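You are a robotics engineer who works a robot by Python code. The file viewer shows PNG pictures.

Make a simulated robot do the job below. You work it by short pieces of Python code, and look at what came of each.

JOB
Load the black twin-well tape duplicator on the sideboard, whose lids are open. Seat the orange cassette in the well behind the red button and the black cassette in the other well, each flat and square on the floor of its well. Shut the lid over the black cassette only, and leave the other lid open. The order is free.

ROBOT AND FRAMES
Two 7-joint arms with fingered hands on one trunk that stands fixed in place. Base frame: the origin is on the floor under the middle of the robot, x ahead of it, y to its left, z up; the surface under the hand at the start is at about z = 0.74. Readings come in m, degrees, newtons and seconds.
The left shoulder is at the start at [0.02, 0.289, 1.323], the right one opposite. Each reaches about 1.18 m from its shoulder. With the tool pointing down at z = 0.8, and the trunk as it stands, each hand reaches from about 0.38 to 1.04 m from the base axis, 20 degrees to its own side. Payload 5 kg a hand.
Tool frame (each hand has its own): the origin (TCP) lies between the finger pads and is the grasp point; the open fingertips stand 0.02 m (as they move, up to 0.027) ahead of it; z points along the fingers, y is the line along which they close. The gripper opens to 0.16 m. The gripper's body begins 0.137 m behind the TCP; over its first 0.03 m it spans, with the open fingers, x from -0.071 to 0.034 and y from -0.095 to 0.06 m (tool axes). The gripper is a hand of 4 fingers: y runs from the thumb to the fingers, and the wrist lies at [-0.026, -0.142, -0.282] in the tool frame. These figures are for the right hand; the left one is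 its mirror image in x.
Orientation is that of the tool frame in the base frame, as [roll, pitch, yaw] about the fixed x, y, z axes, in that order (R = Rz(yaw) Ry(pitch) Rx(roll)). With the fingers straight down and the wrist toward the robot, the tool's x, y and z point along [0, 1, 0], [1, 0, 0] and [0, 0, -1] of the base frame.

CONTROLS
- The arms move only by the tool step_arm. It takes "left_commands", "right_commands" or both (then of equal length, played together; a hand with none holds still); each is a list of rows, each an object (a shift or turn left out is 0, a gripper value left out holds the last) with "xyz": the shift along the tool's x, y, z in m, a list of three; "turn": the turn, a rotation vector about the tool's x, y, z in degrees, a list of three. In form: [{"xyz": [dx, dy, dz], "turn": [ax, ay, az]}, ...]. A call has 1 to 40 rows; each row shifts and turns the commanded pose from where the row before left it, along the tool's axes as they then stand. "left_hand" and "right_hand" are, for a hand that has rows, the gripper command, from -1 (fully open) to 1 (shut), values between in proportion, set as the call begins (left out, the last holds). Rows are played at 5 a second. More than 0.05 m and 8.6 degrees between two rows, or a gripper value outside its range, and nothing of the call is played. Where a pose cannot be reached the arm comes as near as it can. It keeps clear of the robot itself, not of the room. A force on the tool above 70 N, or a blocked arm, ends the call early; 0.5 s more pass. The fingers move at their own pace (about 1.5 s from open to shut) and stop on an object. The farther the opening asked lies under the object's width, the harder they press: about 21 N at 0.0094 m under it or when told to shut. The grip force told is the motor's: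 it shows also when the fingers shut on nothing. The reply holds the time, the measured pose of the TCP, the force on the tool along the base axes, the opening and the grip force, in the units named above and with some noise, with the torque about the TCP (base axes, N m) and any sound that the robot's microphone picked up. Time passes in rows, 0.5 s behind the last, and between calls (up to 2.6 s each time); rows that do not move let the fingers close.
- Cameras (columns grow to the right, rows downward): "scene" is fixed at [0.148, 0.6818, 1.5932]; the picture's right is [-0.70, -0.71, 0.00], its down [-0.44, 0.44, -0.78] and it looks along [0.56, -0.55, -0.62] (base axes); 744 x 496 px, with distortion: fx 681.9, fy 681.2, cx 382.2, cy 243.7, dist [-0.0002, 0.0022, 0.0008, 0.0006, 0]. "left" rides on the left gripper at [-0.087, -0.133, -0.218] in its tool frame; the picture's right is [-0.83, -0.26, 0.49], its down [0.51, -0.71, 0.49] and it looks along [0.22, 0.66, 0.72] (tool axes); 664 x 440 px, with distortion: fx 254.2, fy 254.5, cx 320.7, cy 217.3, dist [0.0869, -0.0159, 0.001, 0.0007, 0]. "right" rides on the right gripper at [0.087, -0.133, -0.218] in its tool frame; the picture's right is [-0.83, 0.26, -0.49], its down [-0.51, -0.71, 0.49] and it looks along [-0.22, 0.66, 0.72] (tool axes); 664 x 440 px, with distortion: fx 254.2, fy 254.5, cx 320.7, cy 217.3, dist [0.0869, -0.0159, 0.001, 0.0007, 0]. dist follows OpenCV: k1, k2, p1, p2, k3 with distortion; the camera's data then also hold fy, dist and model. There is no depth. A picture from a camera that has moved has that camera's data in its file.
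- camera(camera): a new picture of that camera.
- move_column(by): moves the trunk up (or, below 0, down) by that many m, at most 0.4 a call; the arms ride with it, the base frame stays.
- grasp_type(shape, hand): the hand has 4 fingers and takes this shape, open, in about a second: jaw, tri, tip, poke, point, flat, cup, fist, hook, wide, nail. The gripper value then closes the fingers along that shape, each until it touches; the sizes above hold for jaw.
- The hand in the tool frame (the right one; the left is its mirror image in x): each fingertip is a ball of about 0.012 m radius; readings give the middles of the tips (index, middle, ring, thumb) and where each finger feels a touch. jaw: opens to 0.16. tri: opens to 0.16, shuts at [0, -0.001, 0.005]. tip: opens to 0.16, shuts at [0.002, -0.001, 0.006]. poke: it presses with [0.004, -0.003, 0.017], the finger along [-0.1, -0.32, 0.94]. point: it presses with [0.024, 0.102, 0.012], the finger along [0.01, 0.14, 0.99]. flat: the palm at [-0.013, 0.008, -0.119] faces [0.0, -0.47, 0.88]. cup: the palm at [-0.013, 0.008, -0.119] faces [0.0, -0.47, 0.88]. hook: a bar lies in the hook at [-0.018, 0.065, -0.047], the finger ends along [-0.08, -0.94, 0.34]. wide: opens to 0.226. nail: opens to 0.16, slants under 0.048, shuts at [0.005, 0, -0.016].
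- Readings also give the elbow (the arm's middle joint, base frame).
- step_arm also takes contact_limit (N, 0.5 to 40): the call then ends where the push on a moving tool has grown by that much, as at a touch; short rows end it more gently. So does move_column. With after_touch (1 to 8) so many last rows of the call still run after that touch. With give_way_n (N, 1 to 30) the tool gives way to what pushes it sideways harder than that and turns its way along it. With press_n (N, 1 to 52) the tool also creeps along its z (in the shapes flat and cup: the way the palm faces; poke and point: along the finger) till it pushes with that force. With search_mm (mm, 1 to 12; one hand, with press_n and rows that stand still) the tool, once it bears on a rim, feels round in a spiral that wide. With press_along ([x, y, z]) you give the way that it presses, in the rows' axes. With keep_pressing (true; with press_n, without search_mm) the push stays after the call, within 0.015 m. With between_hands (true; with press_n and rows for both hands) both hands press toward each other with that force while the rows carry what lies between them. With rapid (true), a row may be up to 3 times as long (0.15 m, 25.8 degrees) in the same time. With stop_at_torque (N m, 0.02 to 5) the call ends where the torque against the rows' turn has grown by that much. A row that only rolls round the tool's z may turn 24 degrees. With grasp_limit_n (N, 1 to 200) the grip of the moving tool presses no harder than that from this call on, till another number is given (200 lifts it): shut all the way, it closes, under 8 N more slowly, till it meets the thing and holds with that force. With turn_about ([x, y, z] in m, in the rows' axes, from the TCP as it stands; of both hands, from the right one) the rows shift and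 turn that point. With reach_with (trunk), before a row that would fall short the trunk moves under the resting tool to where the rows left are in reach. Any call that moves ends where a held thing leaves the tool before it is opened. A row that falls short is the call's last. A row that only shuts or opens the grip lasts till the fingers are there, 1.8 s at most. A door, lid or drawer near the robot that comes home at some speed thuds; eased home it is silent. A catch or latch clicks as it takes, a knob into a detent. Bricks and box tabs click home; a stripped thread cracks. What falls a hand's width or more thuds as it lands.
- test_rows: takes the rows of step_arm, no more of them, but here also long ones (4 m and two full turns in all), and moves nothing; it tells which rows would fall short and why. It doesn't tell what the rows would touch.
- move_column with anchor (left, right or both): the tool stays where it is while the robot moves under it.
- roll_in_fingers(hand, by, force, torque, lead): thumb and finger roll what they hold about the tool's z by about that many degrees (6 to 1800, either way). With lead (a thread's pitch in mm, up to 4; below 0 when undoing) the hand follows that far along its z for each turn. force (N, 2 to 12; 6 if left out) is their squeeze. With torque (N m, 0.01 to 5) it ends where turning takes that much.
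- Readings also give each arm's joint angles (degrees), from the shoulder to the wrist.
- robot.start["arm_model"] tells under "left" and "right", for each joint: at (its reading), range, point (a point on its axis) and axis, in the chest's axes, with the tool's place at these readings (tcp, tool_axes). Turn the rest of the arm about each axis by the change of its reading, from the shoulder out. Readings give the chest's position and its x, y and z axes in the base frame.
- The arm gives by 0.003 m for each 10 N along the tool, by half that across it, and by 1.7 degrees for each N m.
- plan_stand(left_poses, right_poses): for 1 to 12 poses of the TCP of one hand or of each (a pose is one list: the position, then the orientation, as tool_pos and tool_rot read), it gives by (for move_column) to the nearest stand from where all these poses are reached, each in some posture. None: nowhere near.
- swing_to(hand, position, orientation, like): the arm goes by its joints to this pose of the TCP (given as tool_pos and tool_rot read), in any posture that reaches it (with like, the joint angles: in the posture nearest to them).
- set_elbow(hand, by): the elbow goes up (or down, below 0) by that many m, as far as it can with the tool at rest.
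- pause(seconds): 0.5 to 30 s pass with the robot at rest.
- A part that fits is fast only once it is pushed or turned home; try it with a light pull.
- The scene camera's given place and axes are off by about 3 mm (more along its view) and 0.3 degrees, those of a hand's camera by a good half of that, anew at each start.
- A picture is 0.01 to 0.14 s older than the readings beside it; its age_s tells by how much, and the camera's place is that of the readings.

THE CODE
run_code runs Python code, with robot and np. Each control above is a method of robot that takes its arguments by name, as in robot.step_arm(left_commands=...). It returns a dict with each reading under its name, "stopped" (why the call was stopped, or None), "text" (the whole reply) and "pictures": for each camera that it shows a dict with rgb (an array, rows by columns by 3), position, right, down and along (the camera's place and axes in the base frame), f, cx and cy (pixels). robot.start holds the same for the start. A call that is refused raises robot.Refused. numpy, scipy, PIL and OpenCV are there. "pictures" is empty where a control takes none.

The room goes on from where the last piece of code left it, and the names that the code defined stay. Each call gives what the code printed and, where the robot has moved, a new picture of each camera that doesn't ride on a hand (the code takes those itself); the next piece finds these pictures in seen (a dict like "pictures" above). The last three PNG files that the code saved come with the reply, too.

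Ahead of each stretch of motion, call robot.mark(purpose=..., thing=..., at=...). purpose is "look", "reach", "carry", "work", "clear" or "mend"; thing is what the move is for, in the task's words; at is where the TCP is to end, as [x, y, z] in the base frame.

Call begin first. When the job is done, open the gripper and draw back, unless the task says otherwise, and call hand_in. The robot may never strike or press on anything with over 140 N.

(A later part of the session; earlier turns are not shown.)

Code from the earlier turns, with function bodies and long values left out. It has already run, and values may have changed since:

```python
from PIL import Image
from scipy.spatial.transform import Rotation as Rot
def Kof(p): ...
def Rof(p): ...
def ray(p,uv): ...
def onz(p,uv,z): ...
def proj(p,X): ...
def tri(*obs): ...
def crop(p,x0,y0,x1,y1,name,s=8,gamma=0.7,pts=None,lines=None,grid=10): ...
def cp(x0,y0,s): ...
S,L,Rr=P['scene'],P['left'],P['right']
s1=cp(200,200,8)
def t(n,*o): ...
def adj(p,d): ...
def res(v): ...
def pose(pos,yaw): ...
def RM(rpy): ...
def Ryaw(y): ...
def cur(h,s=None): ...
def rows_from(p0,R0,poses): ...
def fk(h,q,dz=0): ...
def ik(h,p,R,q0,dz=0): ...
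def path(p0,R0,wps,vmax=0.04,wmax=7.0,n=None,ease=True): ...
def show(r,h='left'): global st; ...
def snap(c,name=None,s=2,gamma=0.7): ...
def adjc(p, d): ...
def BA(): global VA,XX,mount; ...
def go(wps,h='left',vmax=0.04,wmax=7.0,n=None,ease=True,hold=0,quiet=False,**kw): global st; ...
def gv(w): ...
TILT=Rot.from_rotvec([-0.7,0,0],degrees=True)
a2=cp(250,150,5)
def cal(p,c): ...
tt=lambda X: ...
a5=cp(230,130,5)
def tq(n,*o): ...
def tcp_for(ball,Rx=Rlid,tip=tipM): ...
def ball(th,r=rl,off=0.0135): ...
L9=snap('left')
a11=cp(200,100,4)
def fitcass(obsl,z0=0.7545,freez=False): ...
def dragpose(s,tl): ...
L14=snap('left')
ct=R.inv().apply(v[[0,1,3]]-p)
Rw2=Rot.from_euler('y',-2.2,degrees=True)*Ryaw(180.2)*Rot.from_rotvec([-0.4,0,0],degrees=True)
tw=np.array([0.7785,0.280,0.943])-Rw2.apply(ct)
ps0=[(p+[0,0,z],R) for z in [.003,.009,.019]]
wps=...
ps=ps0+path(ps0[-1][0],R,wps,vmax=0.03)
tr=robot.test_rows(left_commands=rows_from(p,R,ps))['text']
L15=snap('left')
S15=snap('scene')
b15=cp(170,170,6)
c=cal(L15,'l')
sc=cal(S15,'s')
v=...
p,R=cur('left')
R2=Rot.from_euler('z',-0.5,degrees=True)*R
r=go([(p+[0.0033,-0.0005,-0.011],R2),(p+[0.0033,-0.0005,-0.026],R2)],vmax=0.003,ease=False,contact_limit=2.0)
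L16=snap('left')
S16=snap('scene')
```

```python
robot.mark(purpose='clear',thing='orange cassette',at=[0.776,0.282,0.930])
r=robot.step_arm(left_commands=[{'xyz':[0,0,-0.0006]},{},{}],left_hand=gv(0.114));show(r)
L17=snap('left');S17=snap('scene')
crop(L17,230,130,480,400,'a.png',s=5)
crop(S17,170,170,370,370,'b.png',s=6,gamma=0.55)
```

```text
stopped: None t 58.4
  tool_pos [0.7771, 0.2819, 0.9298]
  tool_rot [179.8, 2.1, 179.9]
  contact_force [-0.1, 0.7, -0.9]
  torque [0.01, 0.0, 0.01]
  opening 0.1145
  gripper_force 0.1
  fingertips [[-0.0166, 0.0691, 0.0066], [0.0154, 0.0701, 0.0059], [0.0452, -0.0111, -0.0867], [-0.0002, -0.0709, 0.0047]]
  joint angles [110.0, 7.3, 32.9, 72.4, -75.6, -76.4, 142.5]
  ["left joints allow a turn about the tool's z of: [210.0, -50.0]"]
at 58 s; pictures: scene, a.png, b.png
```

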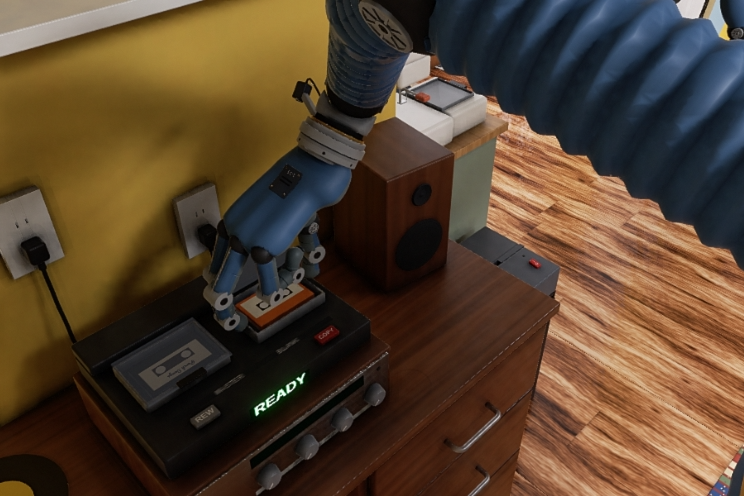

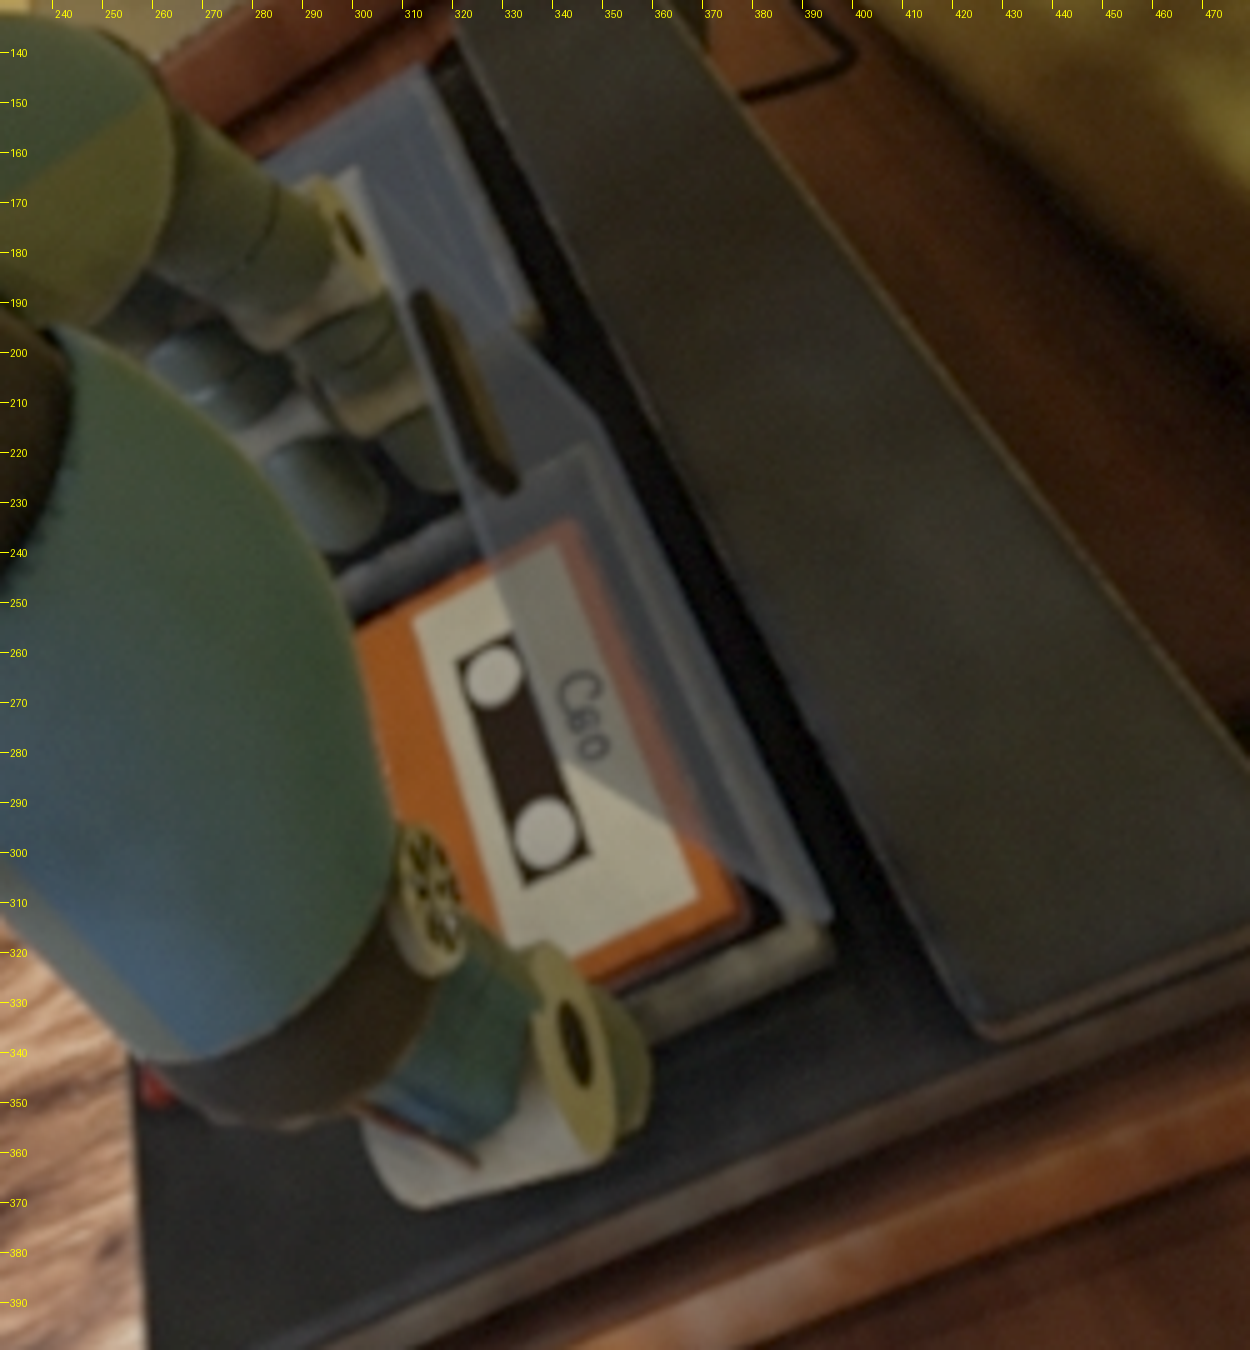

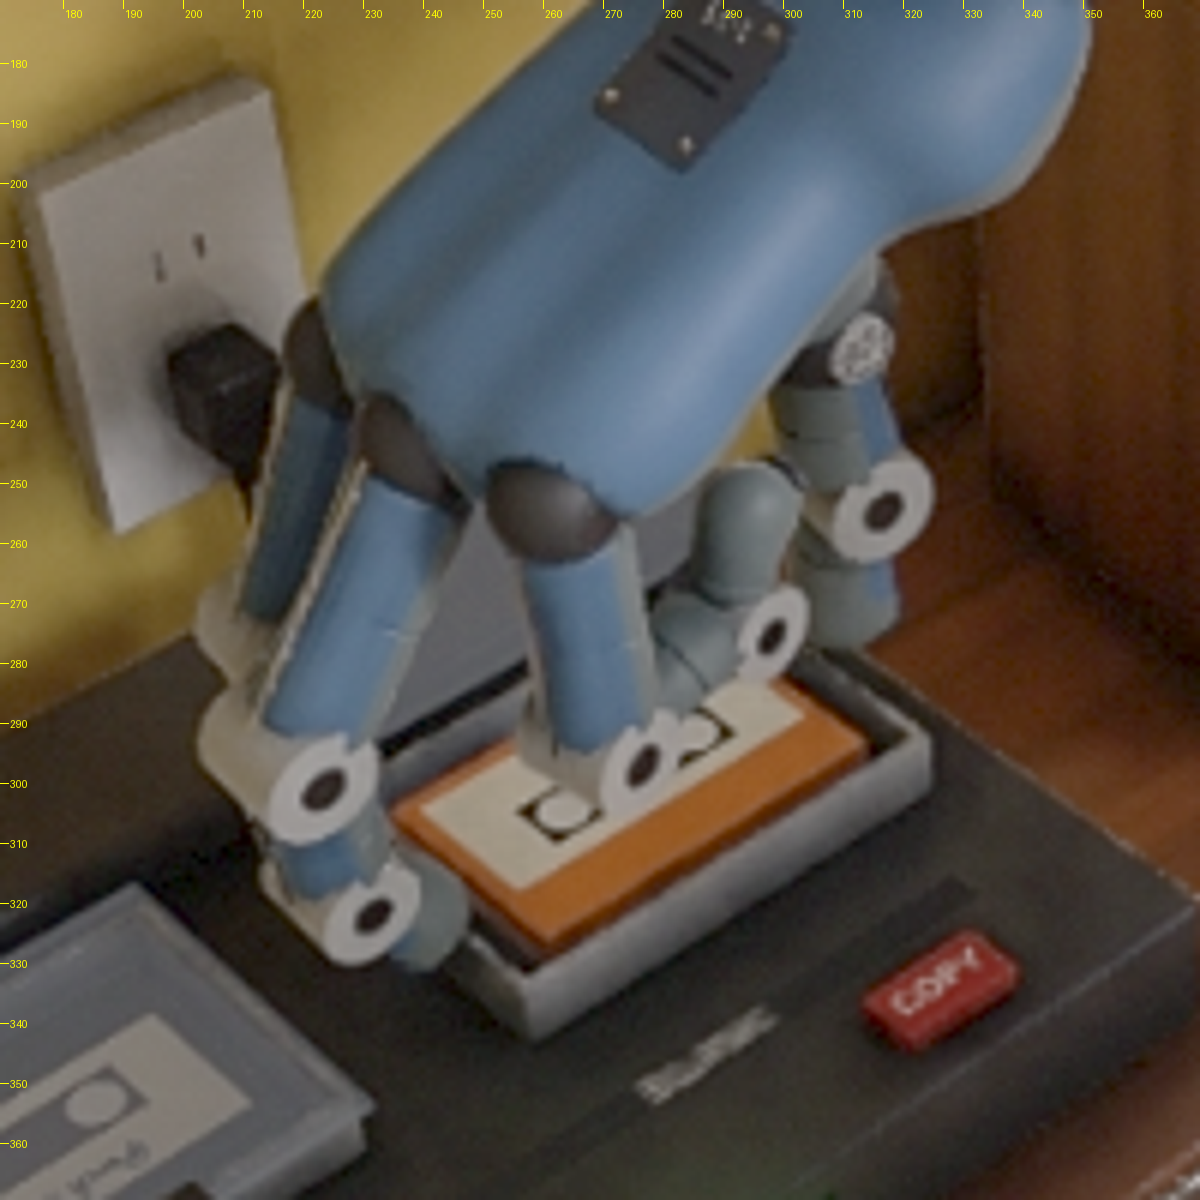

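```python
robot.mark(purpose='clear',thing='orange cassette',at=[0.55,0.18,1.07])
p,R=cur('left')
wps=[(p+[-0.008,0,0.04],R),([.69,.255,1.03],Ryaw(172)),([.55,.18,1.07],Ryaw(145))]
ps=path(p,R,wps,vmax=0.035)
tr=robot.test_rows(left_commands=rows_from(p,R,ps))['text'];print(tr)
assert tr.startswith('every row')
r=robot.step_arm(left_commands=rows_from(p,R,ps),left_hand=-1);show(r)
L18=snap('left','a.png');S18=snap('scene')
crop(S18,70,195,380,440,'b.png',s=5,gamma=0.55)
d=np.abs(S18['rgb'].astype(int)-S['rgb'].astype(int)).max(2).clip(0,85)*3
Image.fromarray(d.astype(np.uint8)).resize((1488,992)).save('c.png')
```

```text
every row is in reach
left fingertips at the last pose, as now bent (base frame): [[0.602, 0.227, 1.062], [0.576, 0.247, 1.063], [0.505, 0.197, 1.156], [0.508, 0.122, 1.064]]
stopped: None t 61.2
  tool_pos [0.5496, 0.1805, 1.0701]
  tool_rot [179.9, 0.2, 145.0]
  contact_force [-0.1, 0.4, -0.1]
  torque [-0.03, -0.02, 0.01]
  opening 0.1502
  gripper_force 0.0
  fingertips [[-0.0156, 0.093, 0.0051], [0.0146, 0.0924, 0.0068], [0.0452, -0.0111, -0.0867], [0.0, -0.0931, 0.0024]]
  joint angles [138.3, 12.5, 42.0, 123.9, -85.0, -71.5, 146.8]
  ["left joints allow a turn about the tool's z of: [240.0, -120.0]"]
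at 62 s; pictures: scene, a.png, b.png, c.png
```

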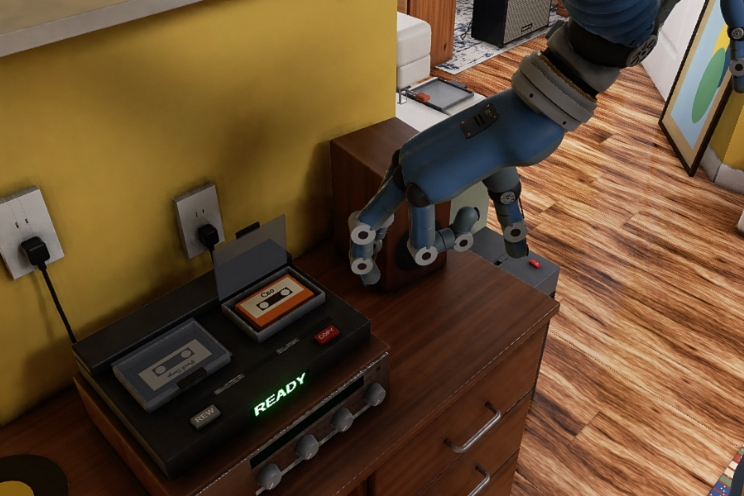

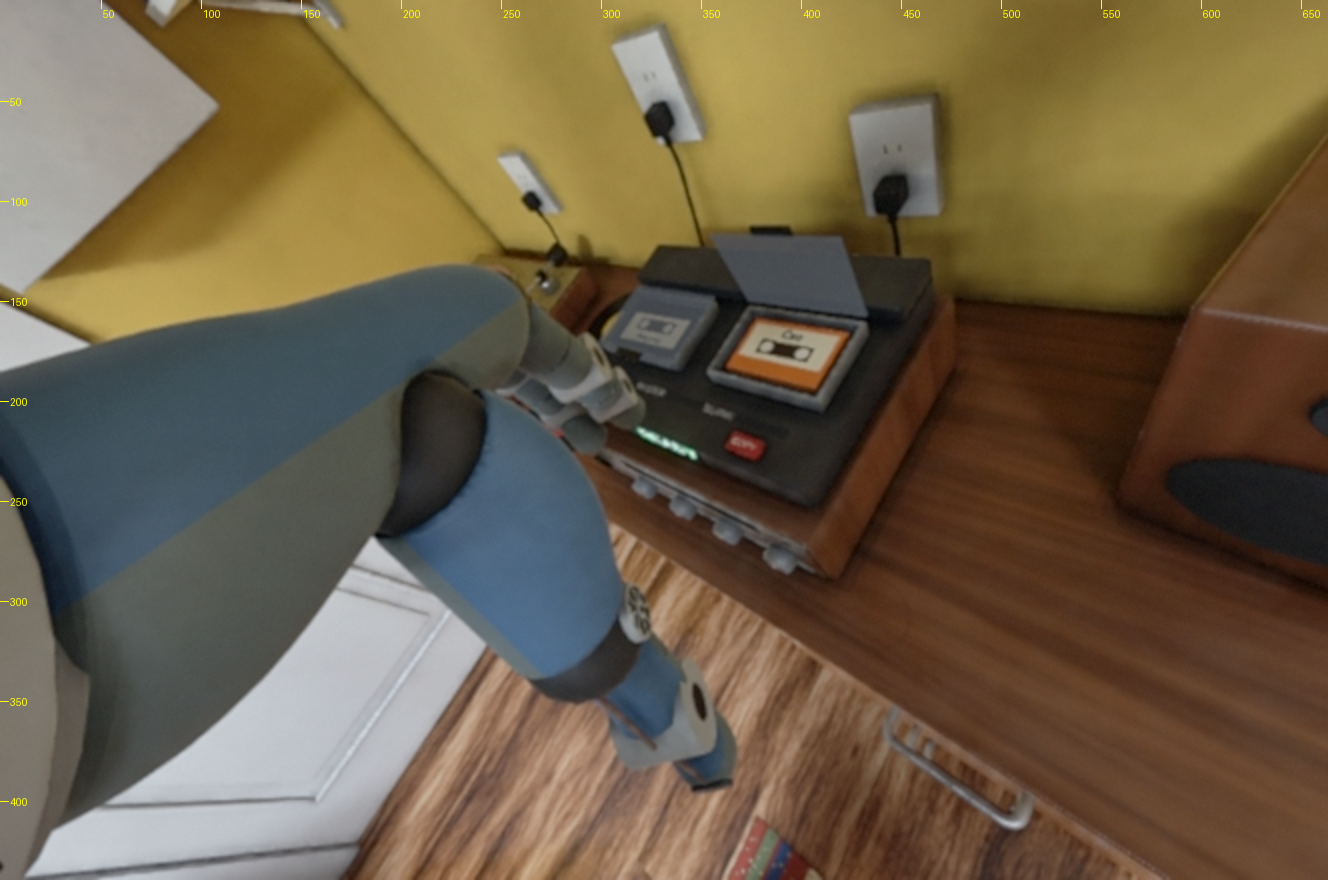

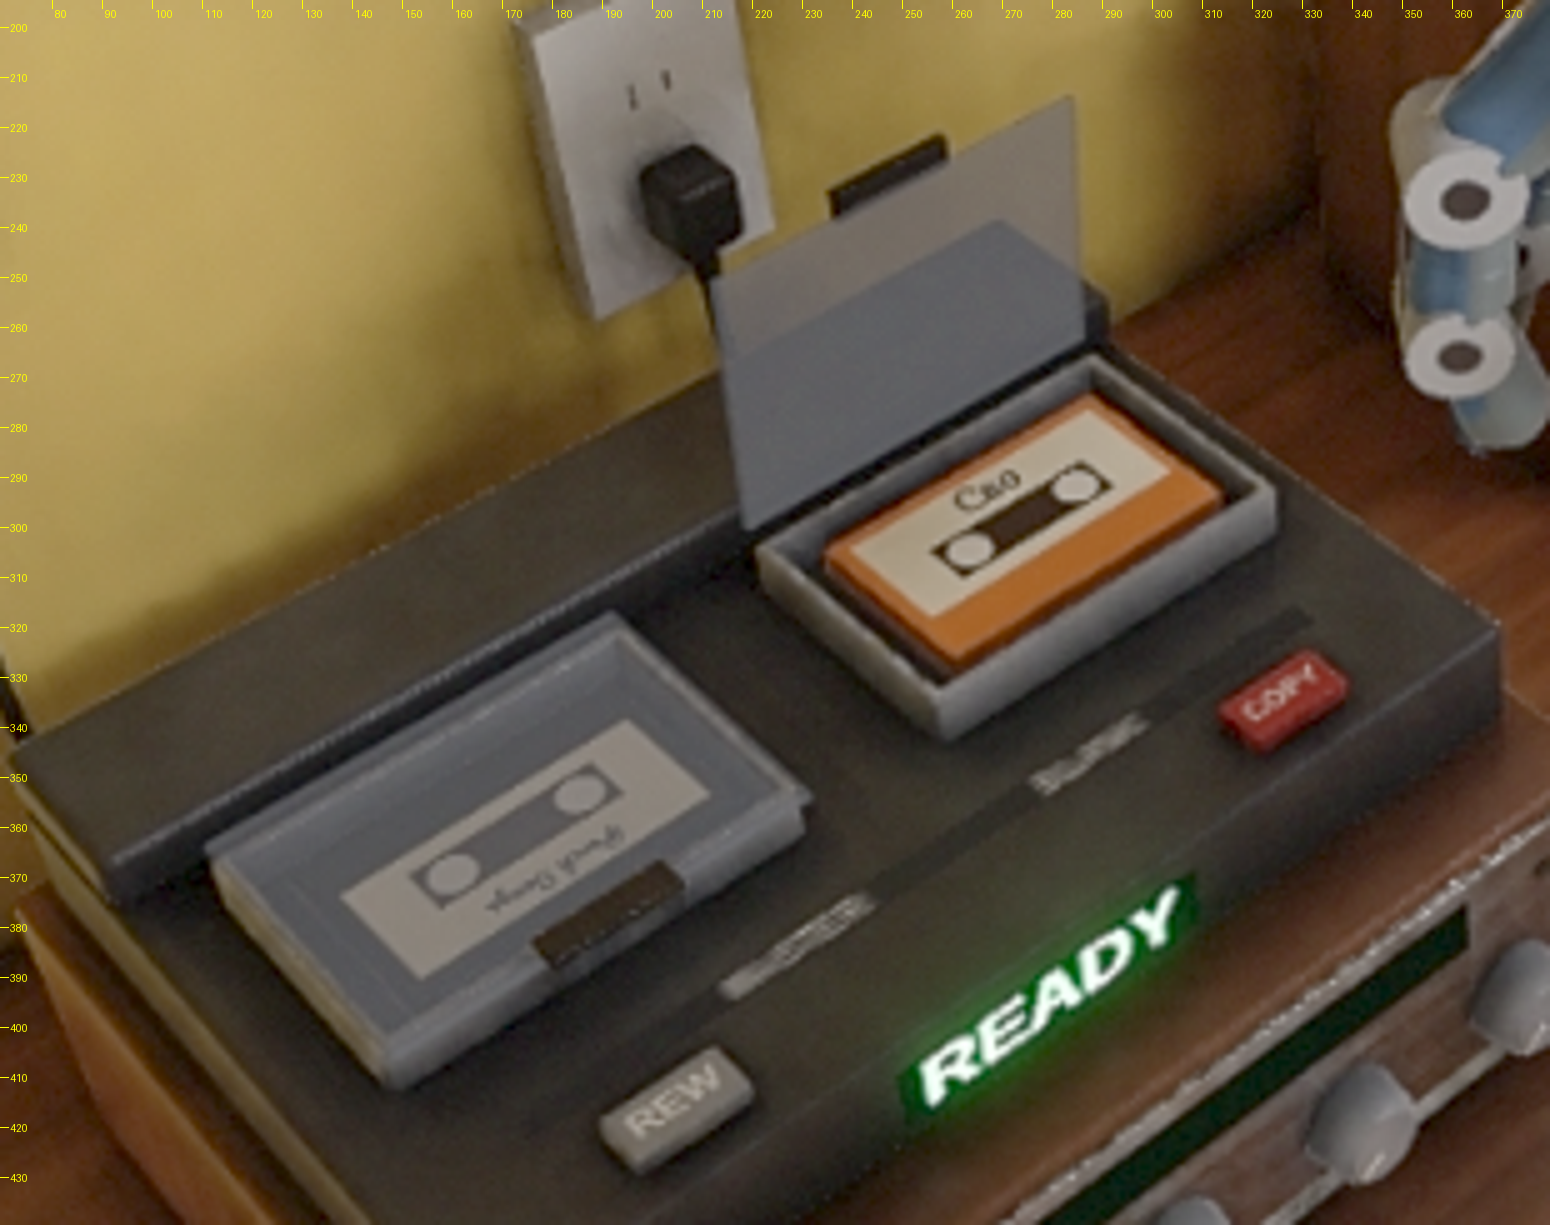

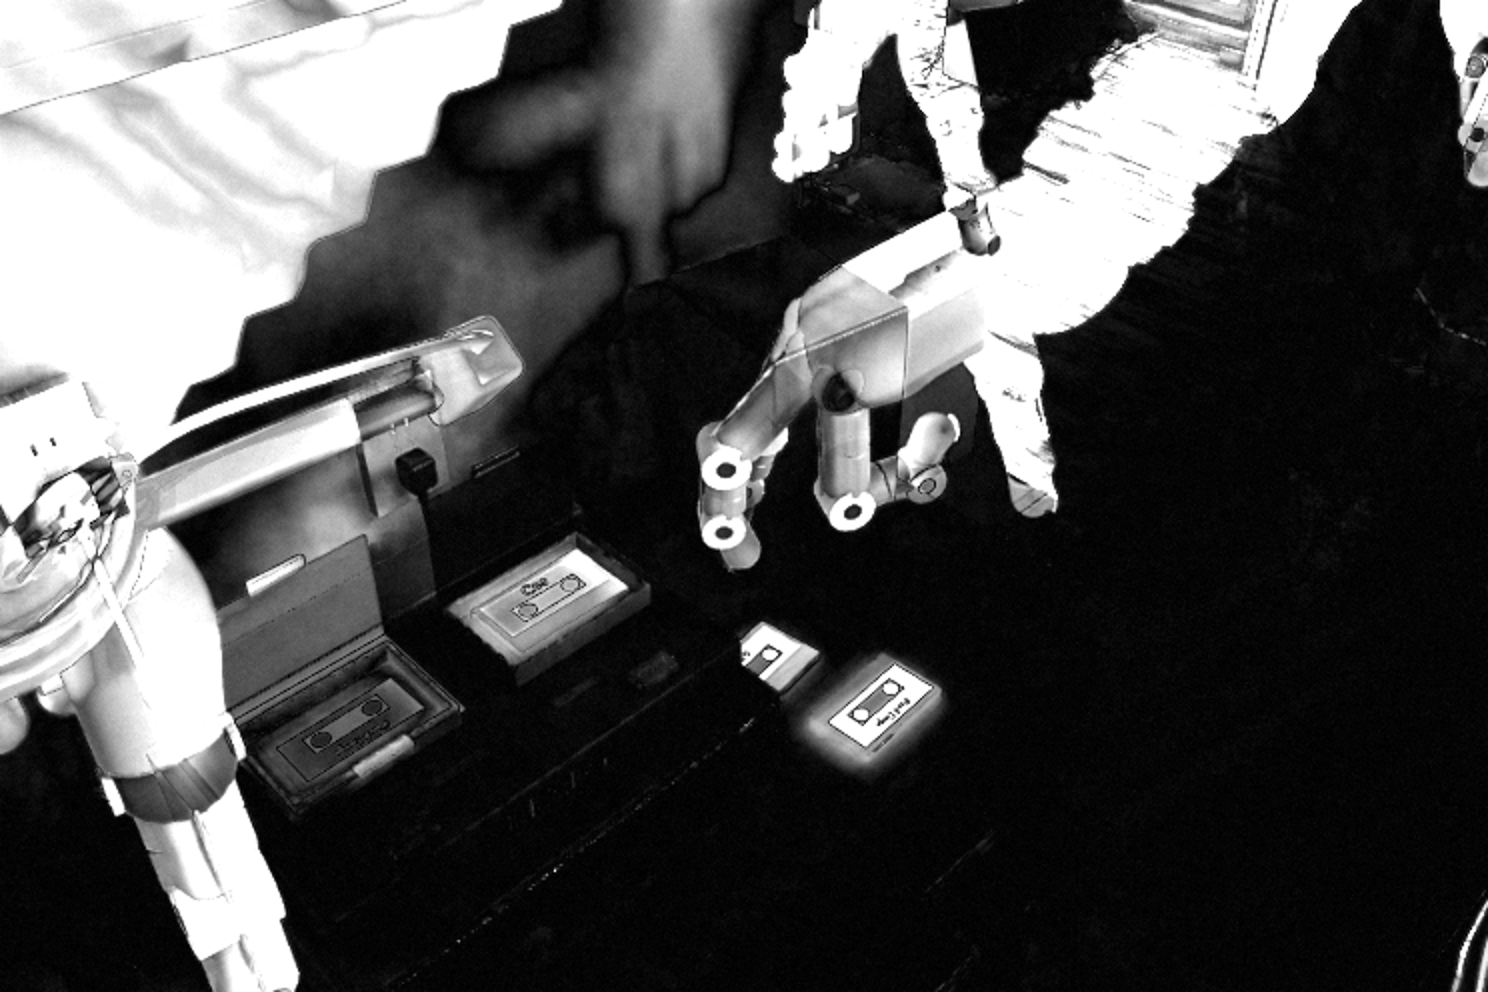

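```python
b18=cp(70,195,5);sc=cal(S18,'s');c=cal(L17,'l')
ob=[(sc,'fl',b18(848,549)),(sc,'fr',b18(1090,407)),(sc,'nr',b18(1173,470)),(sc,'nl',b18(932,616)),(c,'fl',a5(556,541)),(c,'fr',a5(701,898)),(c,'nl',a5(411,620)),(c,'hubL',a5(493,676)),(c,'hubR',a5(545,833))]
fitcass(ob,z0=0.907,freez=True)
tq('fl',(sc,b18(848,549)),(c,a5(556,541)));tq('fr',(sc,b18(1090,407)),(c,a5(701,898)));tq('nl',(sc,b18(932,616)),(c,a5(411,620)))
c9=cal(L9,'l')
tq('lid front right',(sc,b18(815,798)),(c9,a11(677,630)));tq('lid back right',(sc,b18(612,612)),(c9,a11(737,326)))
```

```text
centre [0.7806 0.2782 0.909 ] yaw -0.1 rms 0.67
fl [0.8066 0.3219 0.9084] [0.001, 0.001]
fr [0.806  0.2337 0.909 ] [0.0014, 0.0014]
nl [0.7665 0.3216 0.9091] [0.001, 0.001]
lid front right [0.7292 0.3868 0.9134] [0.0011, 0.0011]
lid back right [0.8266 0.3868 0.9143] [0.0007, 0.0007]
at 62 s; pictures: none, as the robot has not moved
```

Request:
hand_in()

```text
Handed in.
```

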